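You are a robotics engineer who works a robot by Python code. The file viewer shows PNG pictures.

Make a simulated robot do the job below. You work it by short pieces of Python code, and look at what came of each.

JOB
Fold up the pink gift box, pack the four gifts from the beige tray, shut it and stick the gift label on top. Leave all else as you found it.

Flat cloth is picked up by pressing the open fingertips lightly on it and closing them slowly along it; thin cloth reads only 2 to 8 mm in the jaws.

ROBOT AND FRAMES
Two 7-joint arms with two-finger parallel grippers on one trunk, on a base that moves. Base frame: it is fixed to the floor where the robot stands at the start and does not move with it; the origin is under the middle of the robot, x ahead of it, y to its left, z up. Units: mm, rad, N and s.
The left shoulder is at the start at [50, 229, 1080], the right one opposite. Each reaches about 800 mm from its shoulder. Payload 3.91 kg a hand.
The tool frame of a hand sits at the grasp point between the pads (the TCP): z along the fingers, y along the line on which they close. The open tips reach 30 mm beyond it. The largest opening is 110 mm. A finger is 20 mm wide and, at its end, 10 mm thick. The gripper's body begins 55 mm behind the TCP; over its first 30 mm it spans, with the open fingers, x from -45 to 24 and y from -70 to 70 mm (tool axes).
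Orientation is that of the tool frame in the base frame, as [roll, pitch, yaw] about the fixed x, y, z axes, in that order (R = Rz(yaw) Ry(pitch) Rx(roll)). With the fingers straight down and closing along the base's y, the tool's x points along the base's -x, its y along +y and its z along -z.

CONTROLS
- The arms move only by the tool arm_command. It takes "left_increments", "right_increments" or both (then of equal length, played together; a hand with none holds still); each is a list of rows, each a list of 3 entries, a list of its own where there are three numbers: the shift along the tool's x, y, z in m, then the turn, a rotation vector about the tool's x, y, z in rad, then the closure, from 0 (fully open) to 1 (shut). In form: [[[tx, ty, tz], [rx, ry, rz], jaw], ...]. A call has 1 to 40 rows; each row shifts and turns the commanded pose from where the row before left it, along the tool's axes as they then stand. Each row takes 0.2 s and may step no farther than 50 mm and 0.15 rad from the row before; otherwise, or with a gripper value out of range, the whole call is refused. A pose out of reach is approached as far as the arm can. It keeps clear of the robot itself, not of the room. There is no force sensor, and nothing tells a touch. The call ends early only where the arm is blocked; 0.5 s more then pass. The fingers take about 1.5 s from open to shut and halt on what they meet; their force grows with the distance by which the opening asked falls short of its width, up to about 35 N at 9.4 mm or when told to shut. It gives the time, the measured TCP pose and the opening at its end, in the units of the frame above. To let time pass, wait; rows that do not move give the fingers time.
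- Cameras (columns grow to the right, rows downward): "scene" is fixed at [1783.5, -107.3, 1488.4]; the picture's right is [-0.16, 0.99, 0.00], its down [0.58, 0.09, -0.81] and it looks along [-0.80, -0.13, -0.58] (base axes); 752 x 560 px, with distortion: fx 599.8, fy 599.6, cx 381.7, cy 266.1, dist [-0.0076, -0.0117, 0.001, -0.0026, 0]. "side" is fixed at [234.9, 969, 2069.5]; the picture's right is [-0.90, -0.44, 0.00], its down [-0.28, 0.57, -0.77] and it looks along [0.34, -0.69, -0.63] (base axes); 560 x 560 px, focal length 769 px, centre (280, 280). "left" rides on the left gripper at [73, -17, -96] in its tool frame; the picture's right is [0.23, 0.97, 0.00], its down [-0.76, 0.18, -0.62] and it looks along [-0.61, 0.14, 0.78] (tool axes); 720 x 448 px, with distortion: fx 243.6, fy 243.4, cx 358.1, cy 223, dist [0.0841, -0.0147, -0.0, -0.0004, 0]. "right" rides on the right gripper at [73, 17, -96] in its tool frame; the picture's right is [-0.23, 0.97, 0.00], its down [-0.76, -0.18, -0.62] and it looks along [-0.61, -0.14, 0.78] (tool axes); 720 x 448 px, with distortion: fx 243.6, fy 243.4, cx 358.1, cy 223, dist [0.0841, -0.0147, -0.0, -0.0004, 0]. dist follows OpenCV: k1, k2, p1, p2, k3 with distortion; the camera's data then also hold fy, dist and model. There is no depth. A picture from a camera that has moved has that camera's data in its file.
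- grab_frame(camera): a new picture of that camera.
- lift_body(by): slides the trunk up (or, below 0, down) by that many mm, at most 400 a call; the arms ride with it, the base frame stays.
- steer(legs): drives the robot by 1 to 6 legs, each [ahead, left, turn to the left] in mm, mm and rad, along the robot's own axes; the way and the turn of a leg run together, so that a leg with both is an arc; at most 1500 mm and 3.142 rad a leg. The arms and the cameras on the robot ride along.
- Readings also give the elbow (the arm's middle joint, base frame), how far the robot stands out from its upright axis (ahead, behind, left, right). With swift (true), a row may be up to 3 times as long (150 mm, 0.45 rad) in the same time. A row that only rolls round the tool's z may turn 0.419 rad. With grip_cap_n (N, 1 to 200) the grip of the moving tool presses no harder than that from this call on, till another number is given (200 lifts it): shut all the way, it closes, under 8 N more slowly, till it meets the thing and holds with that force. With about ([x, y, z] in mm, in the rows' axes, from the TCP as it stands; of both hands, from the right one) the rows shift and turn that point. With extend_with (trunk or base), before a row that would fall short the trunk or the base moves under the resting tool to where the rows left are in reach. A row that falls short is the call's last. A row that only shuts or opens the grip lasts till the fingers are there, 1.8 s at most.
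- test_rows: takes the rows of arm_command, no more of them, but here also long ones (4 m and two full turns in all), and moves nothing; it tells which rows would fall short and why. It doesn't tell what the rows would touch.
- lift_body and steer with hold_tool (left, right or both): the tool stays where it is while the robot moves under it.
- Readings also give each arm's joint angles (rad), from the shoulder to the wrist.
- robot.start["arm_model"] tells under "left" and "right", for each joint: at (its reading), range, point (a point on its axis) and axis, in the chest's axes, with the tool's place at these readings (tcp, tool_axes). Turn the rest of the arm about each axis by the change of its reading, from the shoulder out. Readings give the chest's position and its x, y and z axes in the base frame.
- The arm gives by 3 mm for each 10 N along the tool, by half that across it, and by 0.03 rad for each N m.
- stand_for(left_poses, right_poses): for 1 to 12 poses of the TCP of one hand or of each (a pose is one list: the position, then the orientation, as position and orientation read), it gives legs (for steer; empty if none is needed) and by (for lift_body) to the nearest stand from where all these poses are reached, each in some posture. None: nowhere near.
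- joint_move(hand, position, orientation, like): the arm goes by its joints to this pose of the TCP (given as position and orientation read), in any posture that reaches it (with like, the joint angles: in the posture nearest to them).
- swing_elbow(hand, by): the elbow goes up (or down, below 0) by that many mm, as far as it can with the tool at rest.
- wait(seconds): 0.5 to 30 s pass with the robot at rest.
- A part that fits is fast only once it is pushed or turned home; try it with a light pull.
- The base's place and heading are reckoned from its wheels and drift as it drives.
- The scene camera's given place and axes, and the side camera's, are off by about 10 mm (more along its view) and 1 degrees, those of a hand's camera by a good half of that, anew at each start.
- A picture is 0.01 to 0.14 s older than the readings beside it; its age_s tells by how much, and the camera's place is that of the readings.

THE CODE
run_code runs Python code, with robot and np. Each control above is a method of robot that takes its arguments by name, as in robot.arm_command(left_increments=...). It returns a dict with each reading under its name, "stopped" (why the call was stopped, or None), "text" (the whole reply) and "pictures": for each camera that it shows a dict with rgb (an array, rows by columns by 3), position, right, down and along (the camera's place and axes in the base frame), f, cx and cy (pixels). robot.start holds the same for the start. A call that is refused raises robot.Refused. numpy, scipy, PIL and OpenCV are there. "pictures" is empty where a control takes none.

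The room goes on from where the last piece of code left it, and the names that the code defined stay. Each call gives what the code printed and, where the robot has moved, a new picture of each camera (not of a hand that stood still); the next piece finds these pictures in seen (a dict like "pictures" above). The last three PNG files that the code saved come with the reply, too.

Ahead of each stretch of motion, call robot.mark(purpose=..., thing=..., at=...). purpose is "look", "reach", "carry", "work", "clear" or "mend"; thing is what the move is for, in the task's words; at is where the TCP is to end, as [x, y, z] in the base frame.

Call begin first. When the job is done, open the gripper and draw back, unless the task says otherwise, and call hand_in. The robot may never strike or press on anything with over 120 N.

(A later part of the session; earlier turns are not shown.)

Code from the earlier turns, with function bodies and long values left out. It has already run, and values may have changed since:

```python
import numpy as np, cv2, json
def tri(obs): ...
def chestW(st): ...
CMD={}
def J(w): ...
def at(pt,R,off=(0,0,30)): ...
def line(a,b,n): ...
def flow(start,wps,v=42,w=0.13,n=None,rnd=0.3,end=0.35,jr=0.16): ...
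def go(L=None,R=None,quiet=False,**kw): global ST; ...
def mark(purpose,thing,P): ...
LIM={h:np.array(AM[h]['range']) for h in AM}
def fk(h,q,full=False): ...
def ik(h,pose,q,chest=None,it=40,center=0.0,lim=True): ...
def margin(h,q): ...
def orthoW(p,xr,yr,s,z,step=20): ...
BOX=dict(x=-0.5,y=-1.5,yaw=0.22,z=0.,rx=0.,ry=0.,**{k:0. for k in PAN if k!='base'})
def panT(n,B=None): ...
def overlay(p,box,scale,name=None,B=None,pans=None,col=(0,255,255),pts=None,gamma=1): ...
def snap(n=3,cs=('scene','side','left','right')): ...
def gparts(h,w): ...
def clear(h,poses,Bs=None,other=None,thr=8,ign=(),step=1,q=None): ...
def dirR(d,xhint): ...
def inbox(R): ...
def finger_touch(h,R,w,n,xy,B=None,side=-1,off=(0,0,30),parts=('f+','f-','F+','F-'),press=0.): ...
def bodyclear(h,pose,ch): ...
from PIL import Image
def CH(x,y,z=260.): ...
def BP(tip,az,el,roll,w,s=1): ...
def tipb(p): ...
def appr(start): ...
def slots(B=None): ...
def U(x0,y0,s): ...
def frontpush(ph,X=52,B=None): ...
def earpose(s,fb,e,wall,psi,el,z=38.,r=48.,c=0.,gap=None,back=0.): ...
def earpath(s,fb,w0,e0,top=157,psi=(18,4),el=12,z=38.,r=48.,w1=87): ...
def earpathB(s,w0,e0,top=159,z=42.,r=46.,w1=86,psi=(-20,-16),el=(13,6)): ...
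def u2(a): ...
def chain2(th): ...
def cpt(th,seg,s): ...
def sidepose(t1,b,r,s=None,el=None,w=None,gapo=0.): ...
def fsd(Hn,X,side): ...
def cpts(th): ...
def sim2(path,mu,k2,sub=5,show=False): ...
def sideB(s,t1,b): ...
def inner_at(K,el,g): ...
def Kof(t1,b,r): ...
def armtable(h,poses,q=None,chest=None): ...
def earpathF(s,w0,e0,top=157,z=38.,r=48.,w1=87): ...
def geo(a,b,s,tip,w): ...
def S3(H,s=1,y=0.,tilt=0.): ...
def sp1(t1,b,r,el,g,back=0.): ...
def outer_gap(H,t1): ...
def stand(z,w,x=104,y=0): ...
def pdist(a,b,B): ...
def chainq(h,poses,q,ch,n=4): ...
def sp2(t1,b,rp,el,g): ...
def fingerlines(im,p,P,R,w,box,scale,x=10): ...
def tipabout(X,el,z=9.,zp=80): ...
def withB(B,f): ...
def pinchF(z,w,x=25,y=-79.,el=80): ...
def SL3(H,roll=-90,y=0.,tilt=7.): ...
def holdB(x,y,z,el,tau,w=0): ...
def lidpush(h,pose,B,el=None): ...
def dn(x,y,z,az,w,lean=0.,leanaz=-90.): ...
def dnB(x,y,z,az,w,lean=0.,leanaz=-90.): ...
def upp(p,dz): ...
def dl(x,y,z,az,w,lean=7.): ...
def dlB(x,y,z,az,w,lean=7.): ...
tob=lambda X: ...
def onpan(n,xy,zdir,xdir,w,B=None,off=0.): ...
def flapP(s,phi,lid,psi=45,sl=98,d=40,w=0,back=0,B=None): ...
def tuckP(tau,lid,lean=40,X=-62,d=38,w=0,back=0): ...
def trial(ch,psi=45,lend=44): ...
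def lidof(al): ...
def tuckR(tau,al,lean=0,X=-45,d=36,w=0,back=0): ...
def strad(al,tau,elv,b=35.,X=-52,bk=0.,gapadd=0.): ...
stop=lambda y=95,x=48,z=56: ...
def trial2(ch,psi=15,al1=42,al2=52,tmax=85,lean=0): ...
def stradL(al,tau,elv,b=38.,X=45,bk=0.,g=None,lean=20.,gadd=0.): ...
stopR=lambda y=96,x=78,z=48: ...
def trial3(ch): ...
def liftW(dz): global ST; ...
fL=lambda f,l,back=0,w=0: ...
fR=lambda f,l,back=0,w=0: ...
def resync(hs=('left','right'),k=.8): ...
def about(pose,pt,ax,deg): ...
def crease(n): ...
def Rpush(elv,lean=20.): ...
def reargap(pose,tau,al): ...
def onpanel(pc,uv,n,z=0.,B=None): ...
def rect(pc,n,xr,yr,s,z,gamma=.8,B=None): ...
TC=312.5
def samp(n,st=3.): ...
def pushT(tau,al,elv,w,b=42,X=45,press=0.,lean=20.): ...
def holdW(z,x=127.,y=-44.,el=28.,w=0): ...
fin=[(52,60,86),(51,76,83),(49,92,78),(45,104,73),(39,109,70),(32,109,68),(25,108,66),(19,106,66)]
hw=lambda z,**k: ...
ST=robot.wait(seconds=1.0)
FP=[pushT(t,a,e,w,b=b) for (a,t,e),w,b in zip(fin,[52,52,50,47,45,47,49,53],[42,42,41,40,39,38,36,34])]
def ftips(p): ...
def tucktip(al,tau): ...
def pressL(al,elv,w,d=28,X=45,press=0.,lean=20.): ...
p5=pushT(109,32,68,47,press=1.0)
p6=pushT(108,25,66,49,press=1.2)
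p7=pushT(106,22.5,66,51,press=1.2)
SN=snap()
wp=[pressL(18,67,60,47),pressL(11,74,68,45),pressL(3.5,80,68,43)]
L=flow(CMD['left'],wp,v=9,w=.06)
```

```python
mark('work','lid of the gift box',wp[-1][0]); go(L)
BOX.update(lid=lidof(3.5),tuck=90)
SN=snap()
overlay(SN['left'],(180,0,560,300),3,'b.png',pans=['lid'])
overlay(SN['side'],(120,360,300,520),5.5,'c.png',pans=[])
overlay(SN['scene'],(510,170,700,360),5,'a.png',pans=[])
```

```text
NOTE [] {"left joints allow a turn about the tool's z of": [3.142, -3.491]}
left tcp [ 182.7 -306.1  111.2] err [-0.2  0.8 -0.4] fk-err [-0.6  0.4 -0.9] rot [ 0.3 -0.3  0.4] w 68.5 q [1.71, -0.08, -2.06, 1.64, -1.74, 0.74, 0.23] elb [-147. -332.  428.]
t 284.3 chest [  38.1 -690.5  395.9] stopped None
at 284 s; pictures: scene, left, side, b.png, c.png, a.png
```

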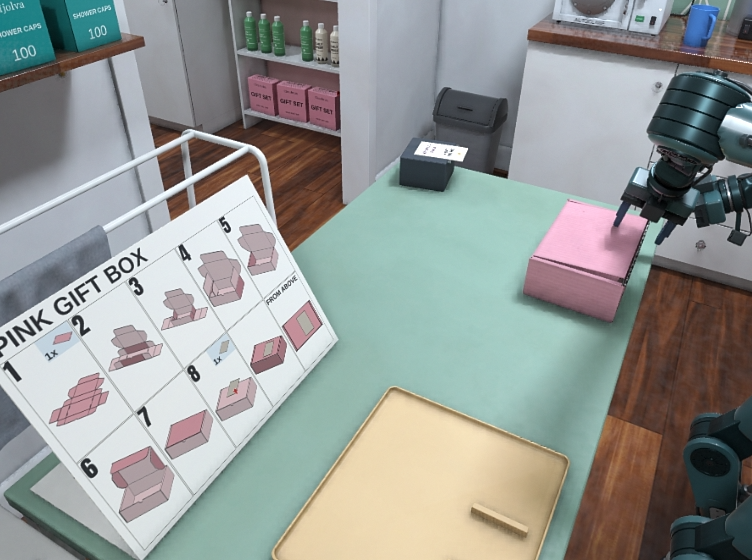

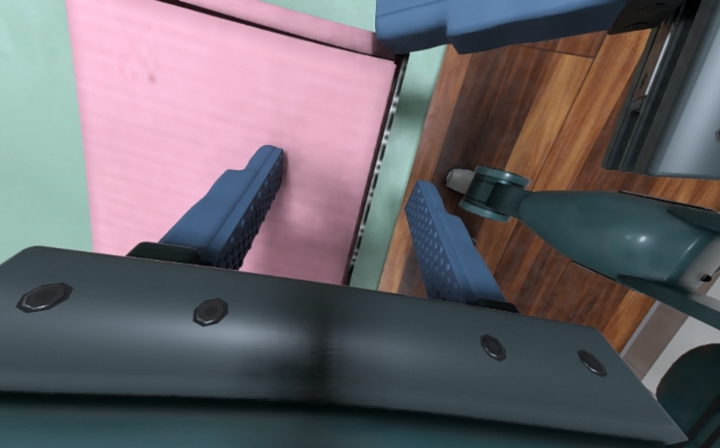

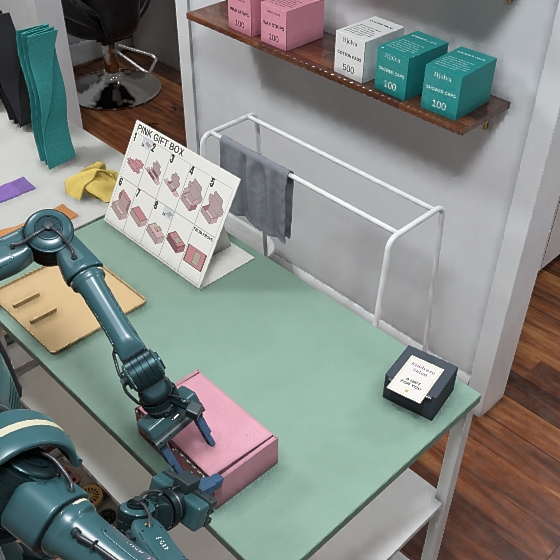

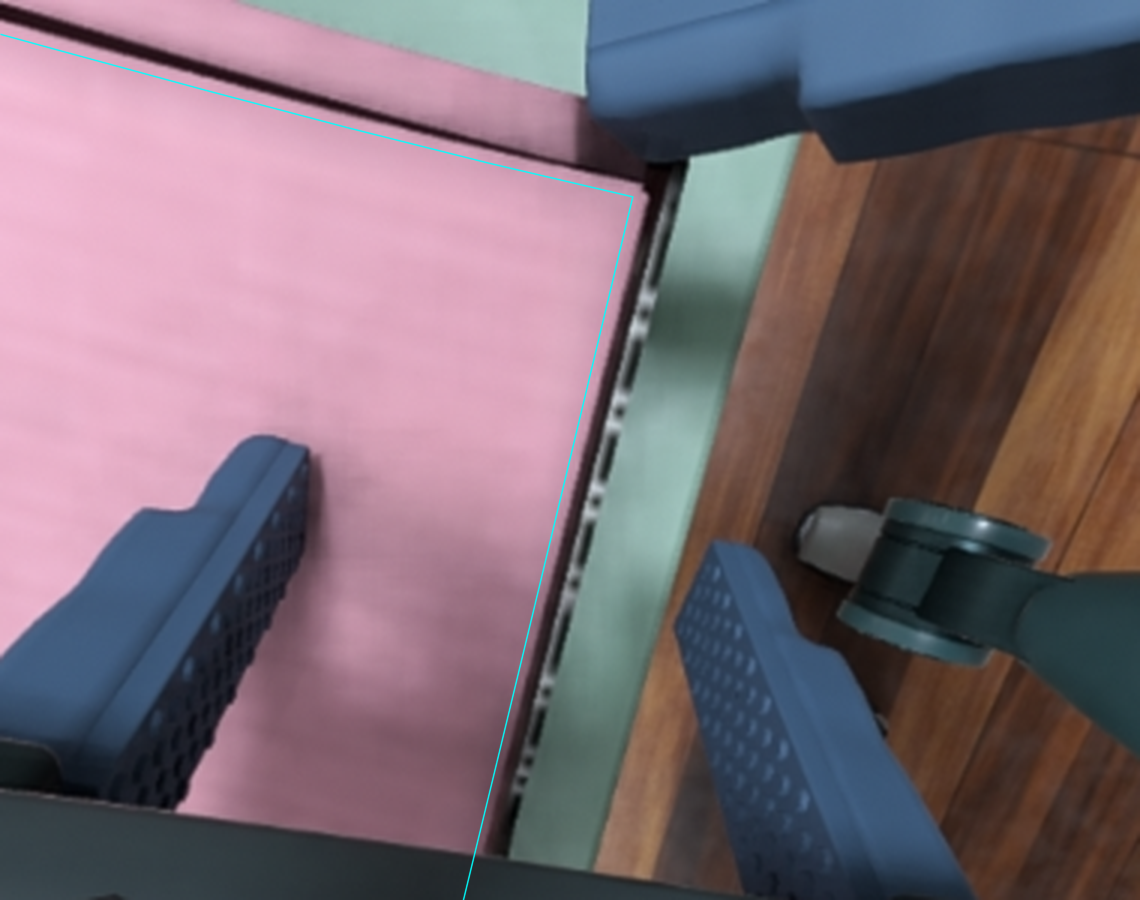

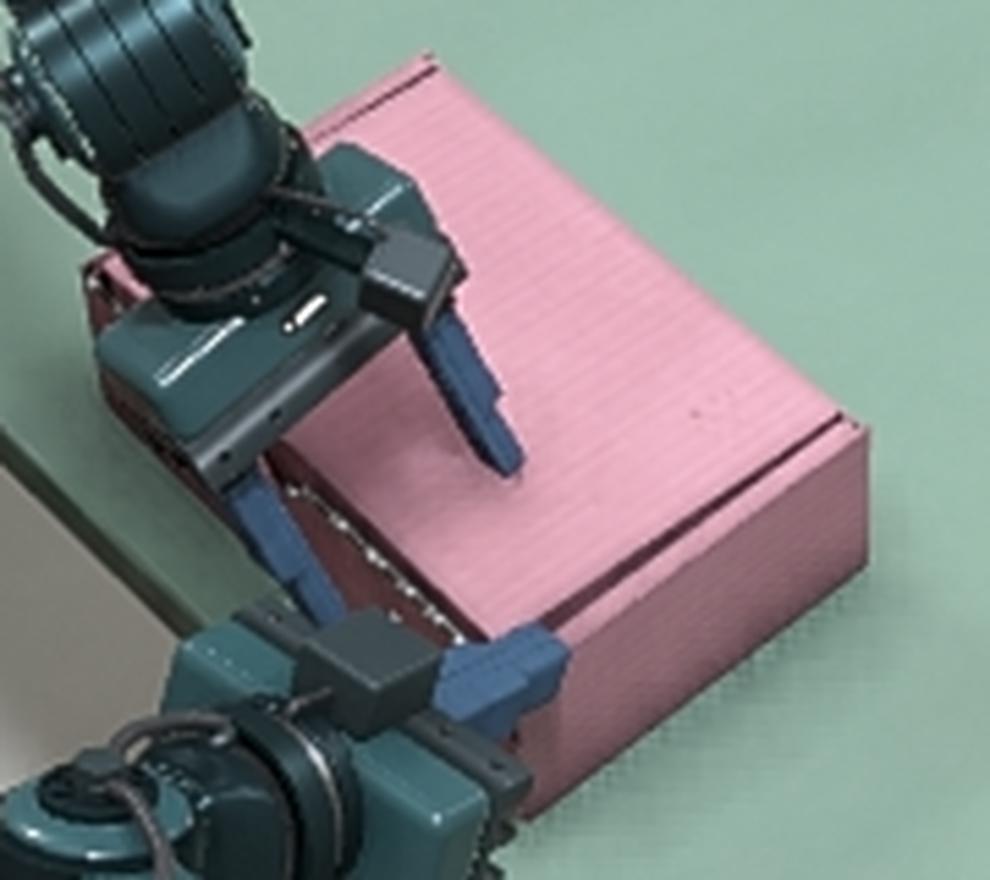

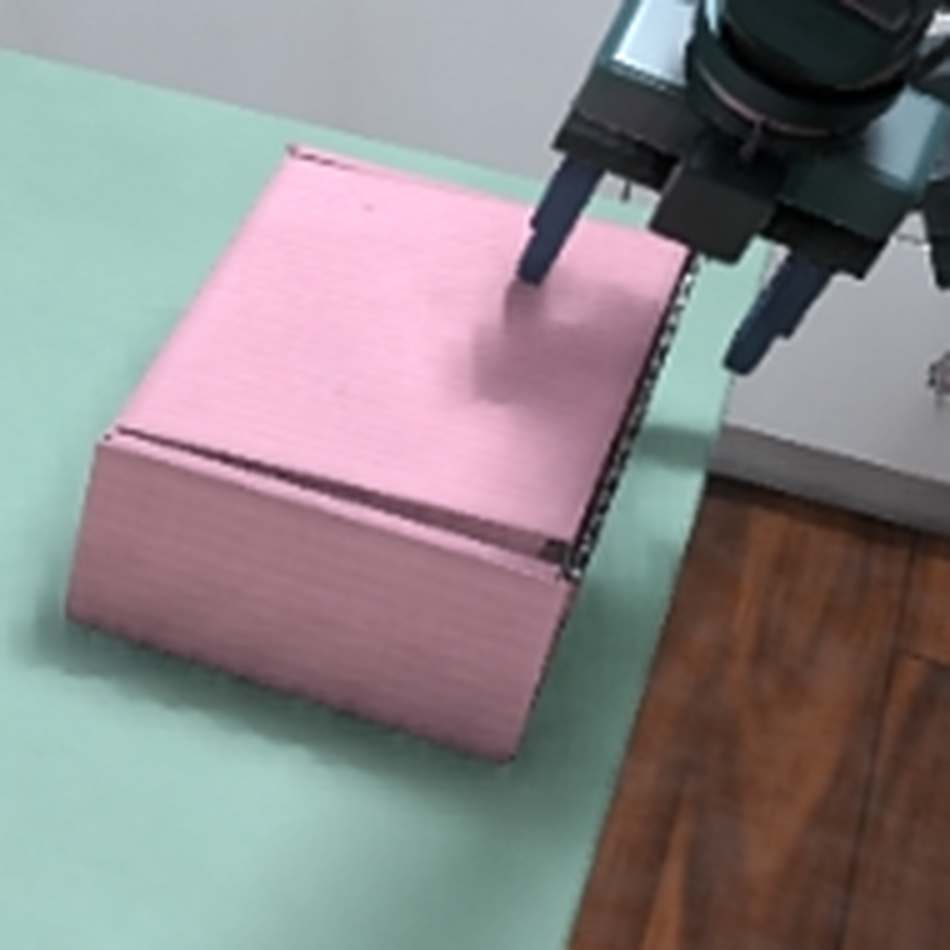

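```python
pe=pressL(0,81,68,42,press=5.); print(ftips(pe))
L=flow(CMD['left'],[pe],v=5,w=.06)
mark('work','lid of the gift box',pe[0]); go(L+[pe]*3)
BOX.update(lid=lidof(0),tuck=88)
SN=snap()
overlay(SN['left'],(180,0,560,300),3,'b.png',pans=['lid'])
overlay(SN['side'],(120,360,300,520),5.5,'c.png',pans=[])
overlay(SN['scene'],(510,170,700,360),5,'a.png',pans=[])
```

```text
[[42.3, -100.1, 63.1], [43.1, -30.5, 74.1]]
NOTE [] {"left joints allow a turn about the tool's z of": [3.142, -3.491]}
left tcp [ 184.  -308.7  101.9] err [ 1.2 -1.   1.4] fk-err [-0.3  1.1  1.4] rot [ 0.7 -0.2  0.2] w 68.5 q [1.68, -0.09, -2.07, 1.62, -1.74, 0.74, 0.22] elb [-145. -333.  421.]
t 285.8 chest [  37.8 -690.7  396. ] stopped None
at 286 s; pictures: scene, left, side, b.png, c.png, a.png
```

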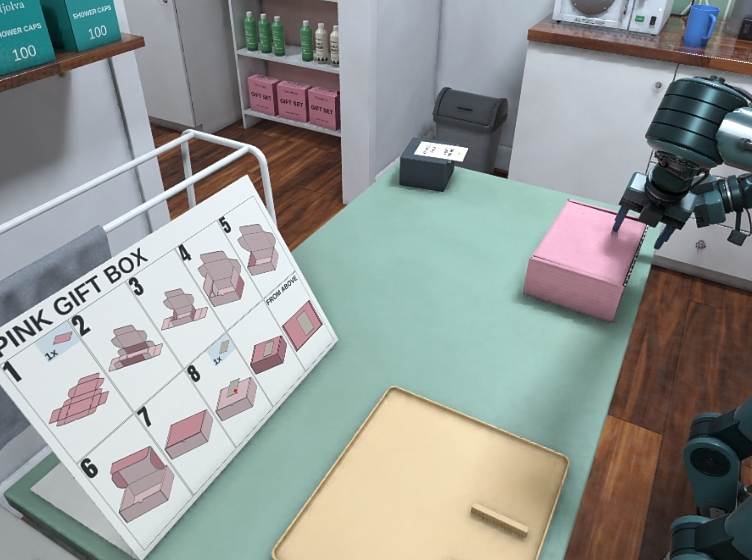

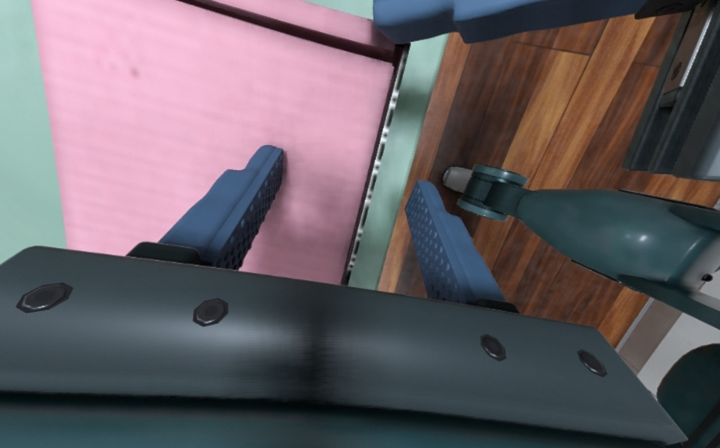

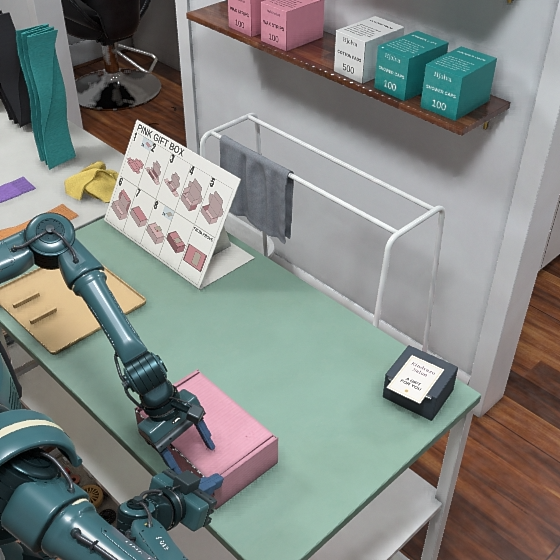

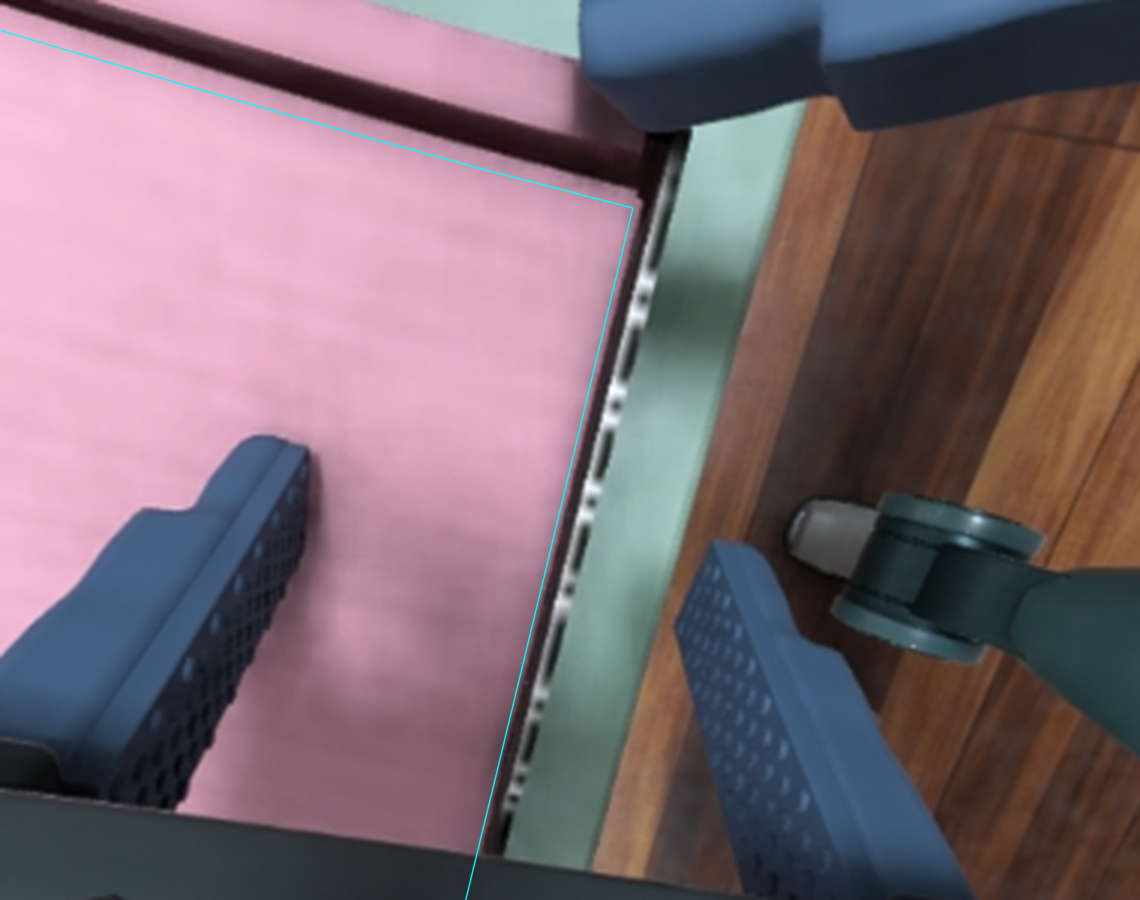

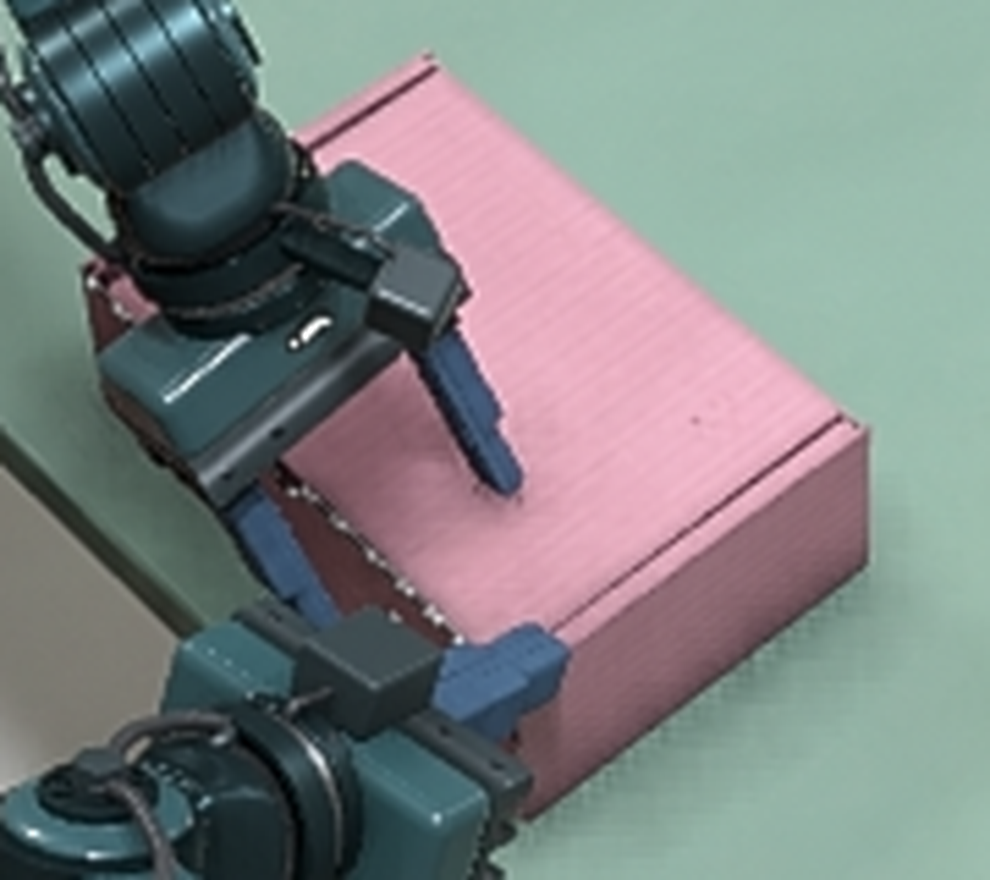

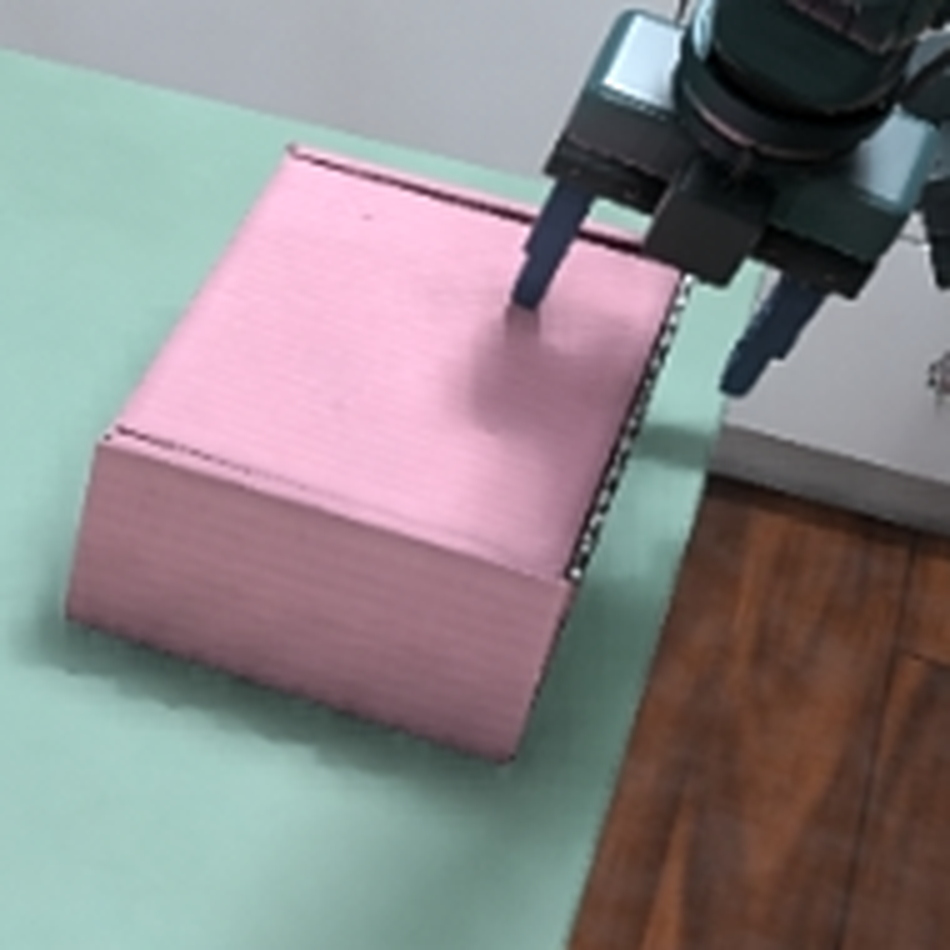

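```python
SN=snap(12,('scene','side'))
overlay(SN['scene'],(200,285,340,425),7.5,'a.png',pans=[])
overlay(SN['scene'],(390,125,480,200),12,'b.png',pans=[])
overlay(SN['side'],(375,335,470,430),11,'c.png',pans=[])
```

```text
at 286 s; pictures: a.png, b.png, c.png
```

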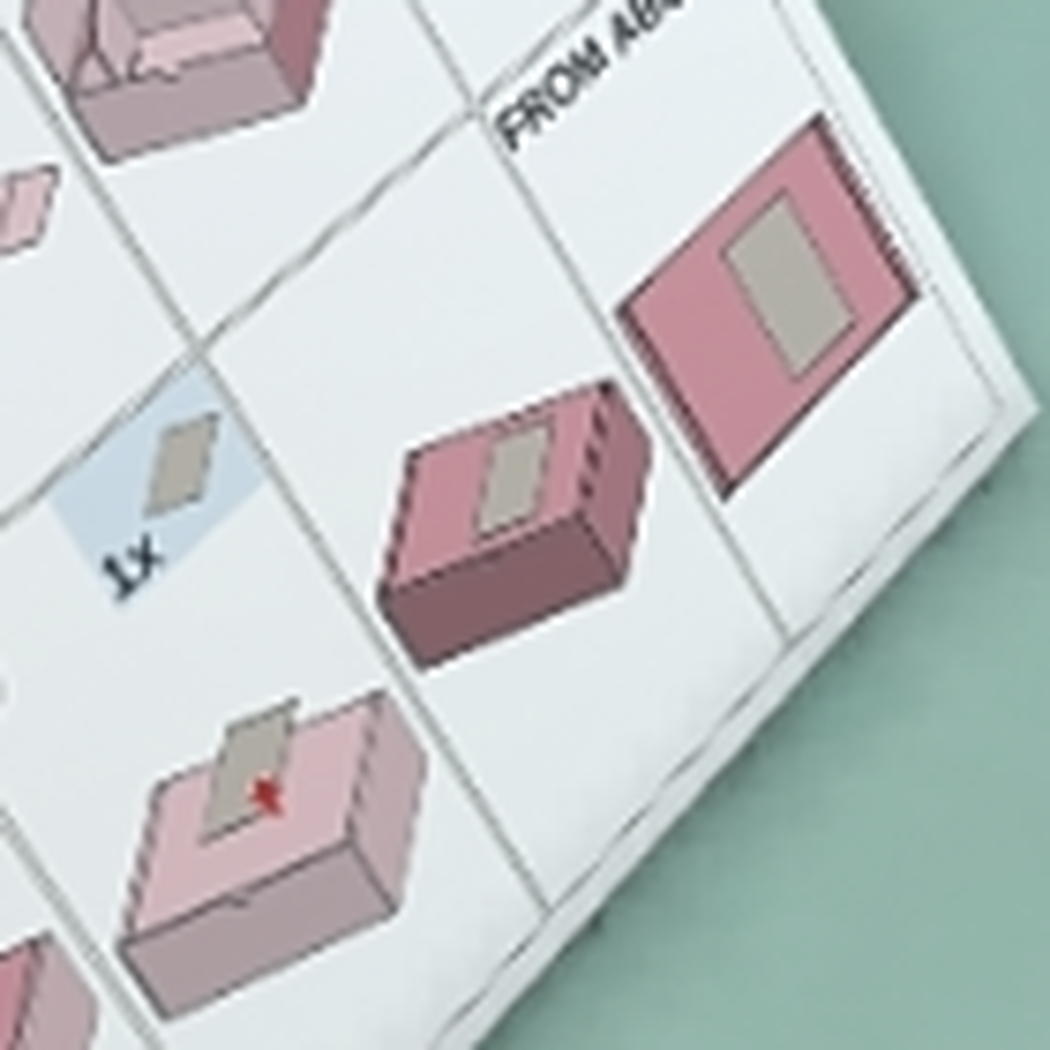

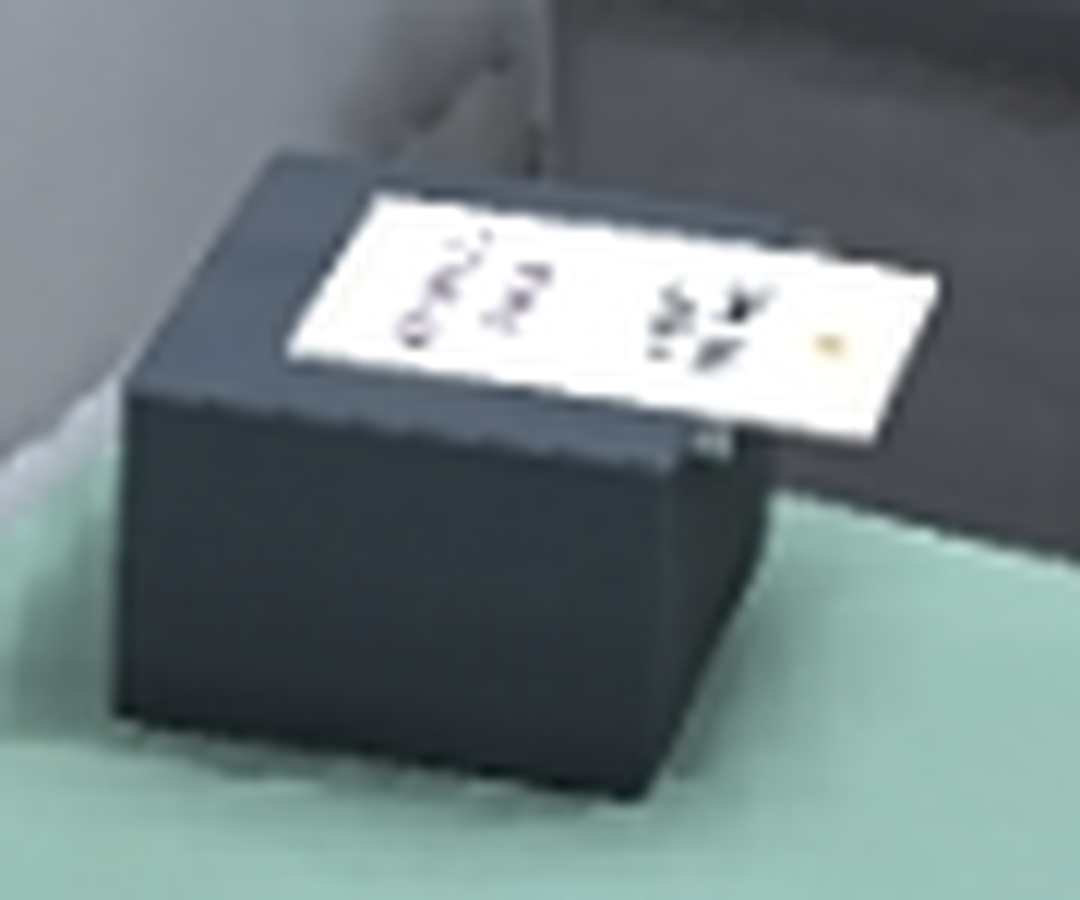

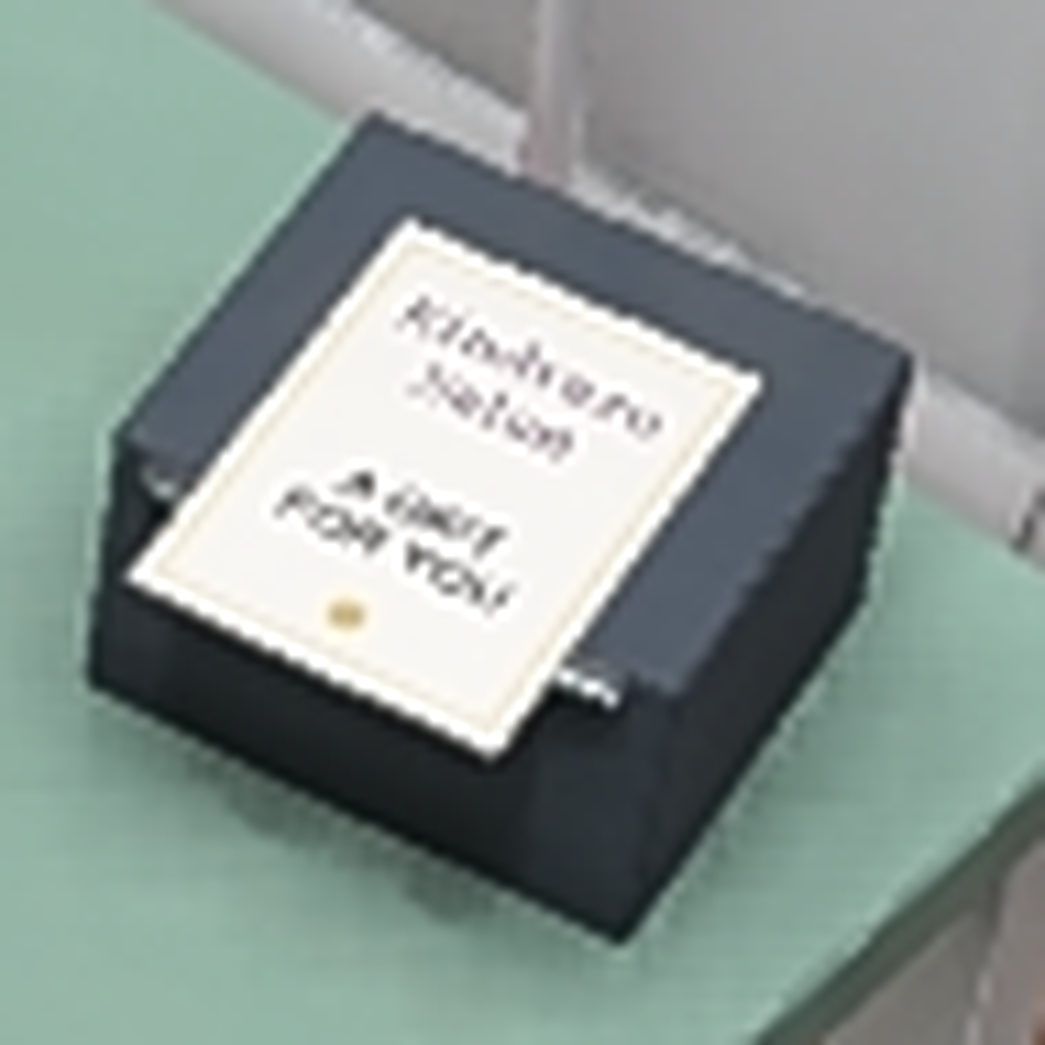

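```python
us=U(390,125,12); ud=U(375,335,11); sc,sd=SN['scene'],SN['side']
obs={'BL':((286,356),(408,217)),'BR':((378,194),(764,378)),'FR':((942,276),(494,760)),'FL':((873,442),(126,578)),
     'sBL':((124,385),(373,112)),'sBR':((280,149),(915,352)),'sFL':((667,466),(113,436)),'sFLb':((645,801),(88,683)),'dot':((831,345),(345,613)),'barL':((708,440),(152,484))}
LB={}
for k,(a,b) in obs.items():
    X,r=tri([(sc,us(*a)),(sd,ud(*b))]); LB[k]=X; print(k,X.round(1),r)
C=np.array([LB[k] for k in('FL','FR','BR','BL')]); print(C.mean(0),np.linalg.norm(np.roll(C,-1,0)-C,axis=1))
ax=(C[2]+C[3]-C[0]-C[1])/2; print('axis',ax,np.degrees(np.arctan2(ax[1],ax[0])))
# board top view
src=np.float32([(724,499),(919,294),(821,113),(617,313)]); dst=np.float32([(-123,-80),(123,-80),(123,80),(-123,80)])
H=cv2.getPerspectiveTransform(src,dst); q_=cv2.perspectiveTransform(np.float32([[(797,381),(856,322),(785,190),(722,250)]]),H)[0]; print(q_.round(1),q_.mean(0))
Image.fromarray(np.hstack([np.array(orthoW(sc,(250,440),(70,290),3.5,71)),np.array(orthoW(sd,(250,440),(70,290),3.5,71))])).save('a.png')
```

```text
BL [294.1 214.9  74. ] [1.3, 1.3]
BR [369.1 230.9  74.8] [0.4, 0.4]
FR [393.2 118.   73.6] [0.5, 0.5]
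FL [317.7 102.   73.7] [0.6, 0.6]
sBL [269.1 236.3  71.9] [0.3, 0.3]
sBR [383.7 260.1  72.4] [0.4, 0.4]
sFL [290.6 131.6  71.6] [0.6, 0.6]
sFLb [291.7 131.7   0.8] [0.8, 0.8]
dot [351.9 125.   74.2] [0.3, 0.3]
barL [303.7 128.3  71.7] [1.4, 1.4]
[343.5 166.5  74. ] [ 77.2 115.5  76.6 115.3]
axis [-23.9 112.9   0.8] 101.94626238515639
[[-15.5 -57. ]
 [ 58.  -58.4]
 [ 59.3  56.6]
 [-16.8  57.9]] [21.3 -0.2]
at 286 s; pictures: a.png
```

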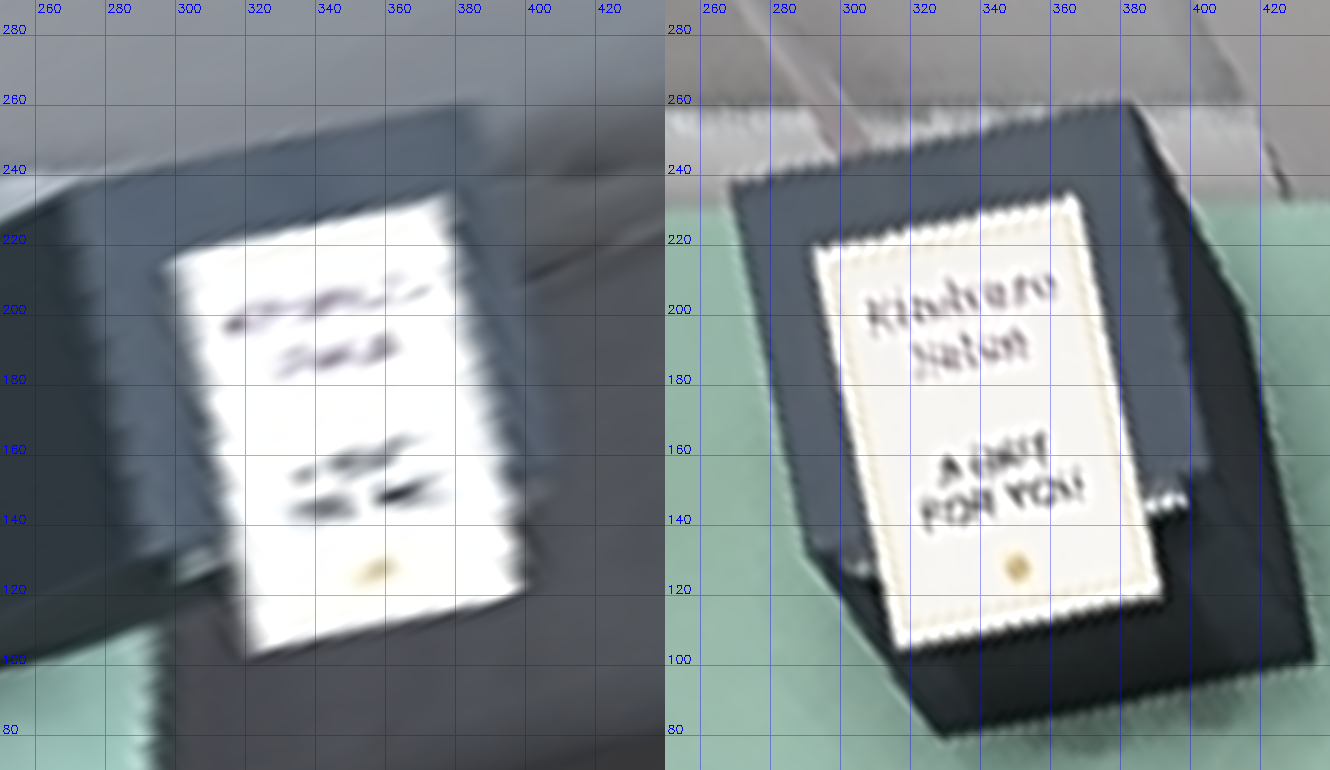

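```python
print(LIM['right'].T, LIM['left'].T)
qR=np.array(ST['right_joint angles']); qL=np.array(ST['left_joint angles']); print(qR,qL)
c,Rc=chestW(ST); P,R,pts,axs=fk('right',qR,True); print((pts@Rc.T+c).round())
print(gparts('right',20))
print({k:v for k,v in ST.items() if k not in('pictures','text')})
```

```text
[[-1.2 -0.4 -2.6  0.  -2.9 -2.  -3. ]
 [ 3.   2.6  2.6  2.5  2.9  2.   3. ]] [[-1.2 -0.4 -2.6  0.  -2.9 -2.  -3. ]
 [ 3.   2.6  2.6  2.5  2.9  2.   3. ]]
[ 0.8  1.3 -1.8  2.4 -0.6 -1.1  1.8] [ 1.7 -0.1 -2.1  1.6 -1.7  0.7  0.2]
[[ 202. -640.  396.]
 [ 267. -640.  396.]
 [ 356. -620.  378.]
 [ 557. -563.  319.]
 [ 479. -534.  267.]
 [ 295. -496.  189.]
 [ 287. -448.  163.]]
{'f+': ((-10, 11.2, 6), (10, 21.2, 30)), 'f-': ((-10, -21.2, 6), (10, -11.2, 30)), 'F+': ((-12, 11.2, -55), (12, 26.2, 6)), 'F-': ((-12, -26.2, -55), (12, -11.2, 6)), 'rail': ((-24, -60, -75), (24, 60, -55)), 'body': ((-24, -56, -112), (24, 56, -75)), 'motor': ((-45, -18, -115), (-24, 18, -68)), 'cam': ((64, 1, -126), (102, 37, -88)), 'brk': ((35, 2, -140), (70, 22, -112))}
{'stopped': None, 'time': 285.8, 'left_position': [784.0, 224.1, 922.6], 'left_orientation': [-2.961, -0.347, 2.74], 'left_grip_width': 68.5, 'left_joint angles': [1.684, -0.087, -2.066, 1.621, -1.74, 0.737, 0.216], 'left_elbow': [1103.4, 139.9, 1241.4], 'right_position': [711.5, 270.7, 922.3], 'right_orientation': [3.14, 1.092, 1.402], 'right_grip_width': 0.3, 'right_joint angles': [0.822, 1.274, -1.803, 2.414, -0.565, -1.075, 1.787], 'right_elbow': [510.7, 582.7, 1140.8], "left joints allow a turn about the tool's z of": [3.142, -3.491], 'trunk travel left (down, up)': [-437.0, 66.0], 'robot x, y, heading': [1042.3, 537.0, -1.898], 'stands out': [432.0, 295.0, 295.0, 581.0], 'chest position': [1047.0, 537.3, 1216.7],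 'chest axes': [[-0.3251, -0.9457, 0.0012], [0.9457, -0.3251, -0.0005], [0.0008, 0.001, 1.0]]}
at 286 s; pictures: none, as the robot has not moved
```

```python
def HZ(tip,az,el,w,s=1):
    a,e=np.radians(az),np.radians(el); d=np.array([np.cos(a)*np.cos(e),np.sin(a)*np.cos(e),-np.sin(e)])
    R=dirR(d,(-s*np.sin(a),s*np.cos(a),0)); return [at(tip,R),R,J(w)]   # s=1: tool y up, camera on the left
lab_f=np.array([355.4,110.,73.3]); lab_u=np.array([np.cos(np.radians(102)),np.sin(np.radians(102)),0])
def best(h,pose,ch,q0):
    q,e,el=ik(h,pose,q0,ch,it=60,center=.05); return q,e,el
for s in(1,-1):
  for (cx,cy,cz) in[(39,-690,397),(39,-690,300),(39,-690,220),(39,-690,160),(39,-640,260),(100,-640,260),(39,-600,330),(120,-600,330)]:
    ch=CH(cx,cy,cz)
    pk=HZ(lab_f+14*lab_u,102,5,20,s); pl=HZ((160,-278,95),89.4,14,0,s)
    q0=qR.copy(); q0[6]+=0
    mid=HZ((300,-200,120),100,15,20,s)
    q=qR.copy()
    for p in line(CMD['right'],mid,8)+line(mid,pk,8): q,e,el=ik('right',p,q,ch,it=20,center=.02)
    wr=pk[0]-190*pk[1][:,2]; sh=np.array([cx+228,cy+50,cz])
    print(s,(cx,cy,cz),'pick e',round(e),np.round(q,2).tolist(),'m',round(margin('right',q),2),'d',round(np.linalg.norm(wr-sh)),end=' | ')
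    for p in line(pk,mid,8)+line(mid,pl,8): q,e,el=ik('right',p,q,ch,it=20,center=.02)
    print('place e',round(e),np.round(q,2).tolist(),'m',round(margin('right',q),2),el.round(),bodyclear('right',pl,ch))
```

```text
1 (39, -690, 397) pick e 49 [1.04, 0.18, -0.28, 0.03, -0.47, 0.58, 2.31] m 0.0 d 642 | place e 1067 [2.97, -0.4, -0.87, 0.03, -1.18, 1.44, -3.0] m 0.0 [ 133. -604.  674.] 39
1 (39, -690, 300) pick e 0 [1.06, 0.42, -0.95, 0.5, 0.0, 0.25, 2.55] m 0.45 d 602 | place e 0 [-0.04, 0.43, -0.8, 2.47, -0.76, -1.26, 2.46] m 0.04 [ 382. -637.   11.] 45
1 (39, -690, 220) pick e 0 [1.21, 0.6, -1.22, 0.79, 0.16, 0.06, 2.67] m 0.33 d 579 | place e 44 [0.54, 0.55, -1.07, 2.51, -0.48, -1.77, 2.58] m 0.0 [ 416. -491.   -9.] 21
1 (39, -690, 160) pick e 0 [1.4, 0.67, -1.46, 0.89, 0.49, -0.01, 2.55] m 0.45 d 569 | place e 57 [0.98, 0.56, -1.15, 2.51, -0.12, -2.01, 2.73] m 0.0 [ 417. -409.   14.] 12
1 (39, -640, 260) pick e 0 [0.93, 0.7, -0.93, 1.09, 0.03, -0.05, 2.61] m 0.39 d 543 | place e 70 [-0.02, 0.46, -0.97, 2.51, -0.86, -1.47, 2.4] m 0.0 [ 389. -584.  -26.] -6
1 (100, -640, 260) pick e 0 [0.89, 0.61, -0.88, 1.17, -0.11, -0.18, 2.66] m 0.34 d 531 | place e 0 [0.17, 0.26, -1.2, 2.51, -0.96, -1.64, 2.4] m 0.0 [ 390. -530.  -39.] -29
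1 (39, -600, 330) pick e 0 [0.63, 0.64, -0.64, 1.16, -0.18, 0.01, 2.59] m 0.41 d 533 | place e 12 [-0.7, 0.22, -0.67, 2.51, -1.17, -0.78, 2.44] m 0.0 [ 324. -735.   87.] -19
1 (120, -600, 330) pick e 0 [0.61, 0.51, -0.65, 1.24, -0.39, -0.16, 2.7] m 0.3 d 520 | place e 0 [-0.37, 0.18, -1.06, 2.36, -1.31, -1.15, 2.51] m 0.16 [ 388. -651.   39.] -20
-1 (39, -690, 397) pick e 74 [1.13, 0.2, -2.07, 0.03, -1.87, -0.59, 2.33] m 0.0 d 642 | place e 1133 [-1.15, -0.4, -2.57, 0.03, -2.86, -2.01, 3.0] m 0.0 [ 137. -903.  298.] 39
-1 (39, -690, 300) pick e 0 [0.96, 0.27, -0.18, 0.5, -1.22, 0.36, -0.09] m 0.46 d 602 | place e 78 [-0.73, -0.4, -0.31, 2.5, -2.86, 0.6, 0.79] m 0.0 [ 141. -814.   76.] 45
-1 (39, -690, 220) pick e 0 [1.18, 0.59, -1.14, 0.79, -0.4, 0.06, 0.02] m 0.76 d 579 | place e 42 [1.28, 0.67, -1.71, 2.51, -0.14, -1.97, 0.06] m 0.0 [ 444. -395.  143.] 21
-1 (39, -690, 160) pick e 0 [1.4, 0.67, -1.47, 0.89, 0.25, -0.01, -0.35] m 0.85 d 569 | place e 58 [1.43, 0.65, -1.52, 2.51, 0.15, -2.01, 0.03] m 0.0 [ 440. -384.  124.] 12
-1 (39, -640, 260) pick e 0 [0.98, 0.73, -1.05, 1.09, -0.76, -0.07, 0.34] m 1.06 d 543 | place e 58 [0.86, 0.65, -1.69, 2.51, -0.59, -2.01, -0.16] m 0.0 [ 439. -394.   89.] -6
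-1 (100, -640, 260) pick e 0 [1.18, 0.7, -1.46, 1.17, -0.72, -0.3, 0.54] m 1.11 d 531 | place e 0 [0.65, 0.36, -1.52, 2.51, -0.74, -2.01, -0.41] m 0.0 [ 419. -408.   25.] -29
-1 (39, -600, 330) pick e 0 [1.0, 0.81, -1.4, 1.16, -1.34, -0.33, 1.11] m 1.12 d 533 | place e 9 [0.47, 0.69, -1.72, 2.51, -0.99, -1.83, -0.15] m 0.0 [ 450. -438.  105.] -19
-1 (120, -600, 330) pick e 0 [1.16, 0.7, -1.69, 1.24, -0.9, -0.53, 0.82] m 0.87 d 520 | place e 0 [0.52, 0.34, -1.73, 2.36, -0.95, -1.97, -0.26] m 0.03 [ 434. -404.   69.] -20
at 286 s; pictures: none, as the robot has not moved
```

```python
Lu=[CMD['left'][0]+[-3,2,30],CMD['left'][1],J(56)]
Ru=[CMD['right'][0]+[10,4,32],CMD['right'][1],CMD['right'][2]]
print(ftips(Lu))
L=flow(CMD['left'],[Lu],v=13,n=3,end=.8); R_=flow(CMD['right'],[Ru],v=14,n=3,end=.8)
L=[[p[0],p[1],CMD['left'][2]] for p in L]
mark('clear','gift box',Lu[0]); go(L,R_)
SN=snap()
overlay(SN['left'],(100,0,560,300),2.5,'b.png',pans=['lid'])
overlay(SN['side'],(120,360,300,520),5.5,'c.png',pans=[])
overlay(SN['scene'],(510,170,700,360),5,'a.png',pans=[])
```

```text
[[39.4, -92.1, 94.0], [40.0, -34.4, 103.1]]
NOTE [] {"left joints allow a turn about the tool's z of": [3.142, -3.491], "right joints allow a turn about the tool's z of": [1.222, -4.887]}
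left tcp [ 179.9 -305.   128.8] err [ 0.   0.8 -1.7] fk-err [-1.5  0.6  0.5] rot [ 0.  -0.   0.2] w 68.4 q [1.74, -0.05, -2.02, 1.66, -1.68, 0.78, 0.18] elb [-154. -337.  437.]
right tcp [ 278.6 -326.5  129.1] err [-0.5 -1.6  0.3] fk-err [-1.9 -1.7  0.6] rot [-0.2 -0.   0.1] w 0.3 q [0.87, 1.36, -1.76, 2.48, -0.46, -1.03, 1.72] elb [ 568. -574.  338.]
t 287.1 chest [  38.3 -690.5  397.1] stopped None
at 287 s; pictures: scene, right, left, side, b.png, c.png, a.png
```

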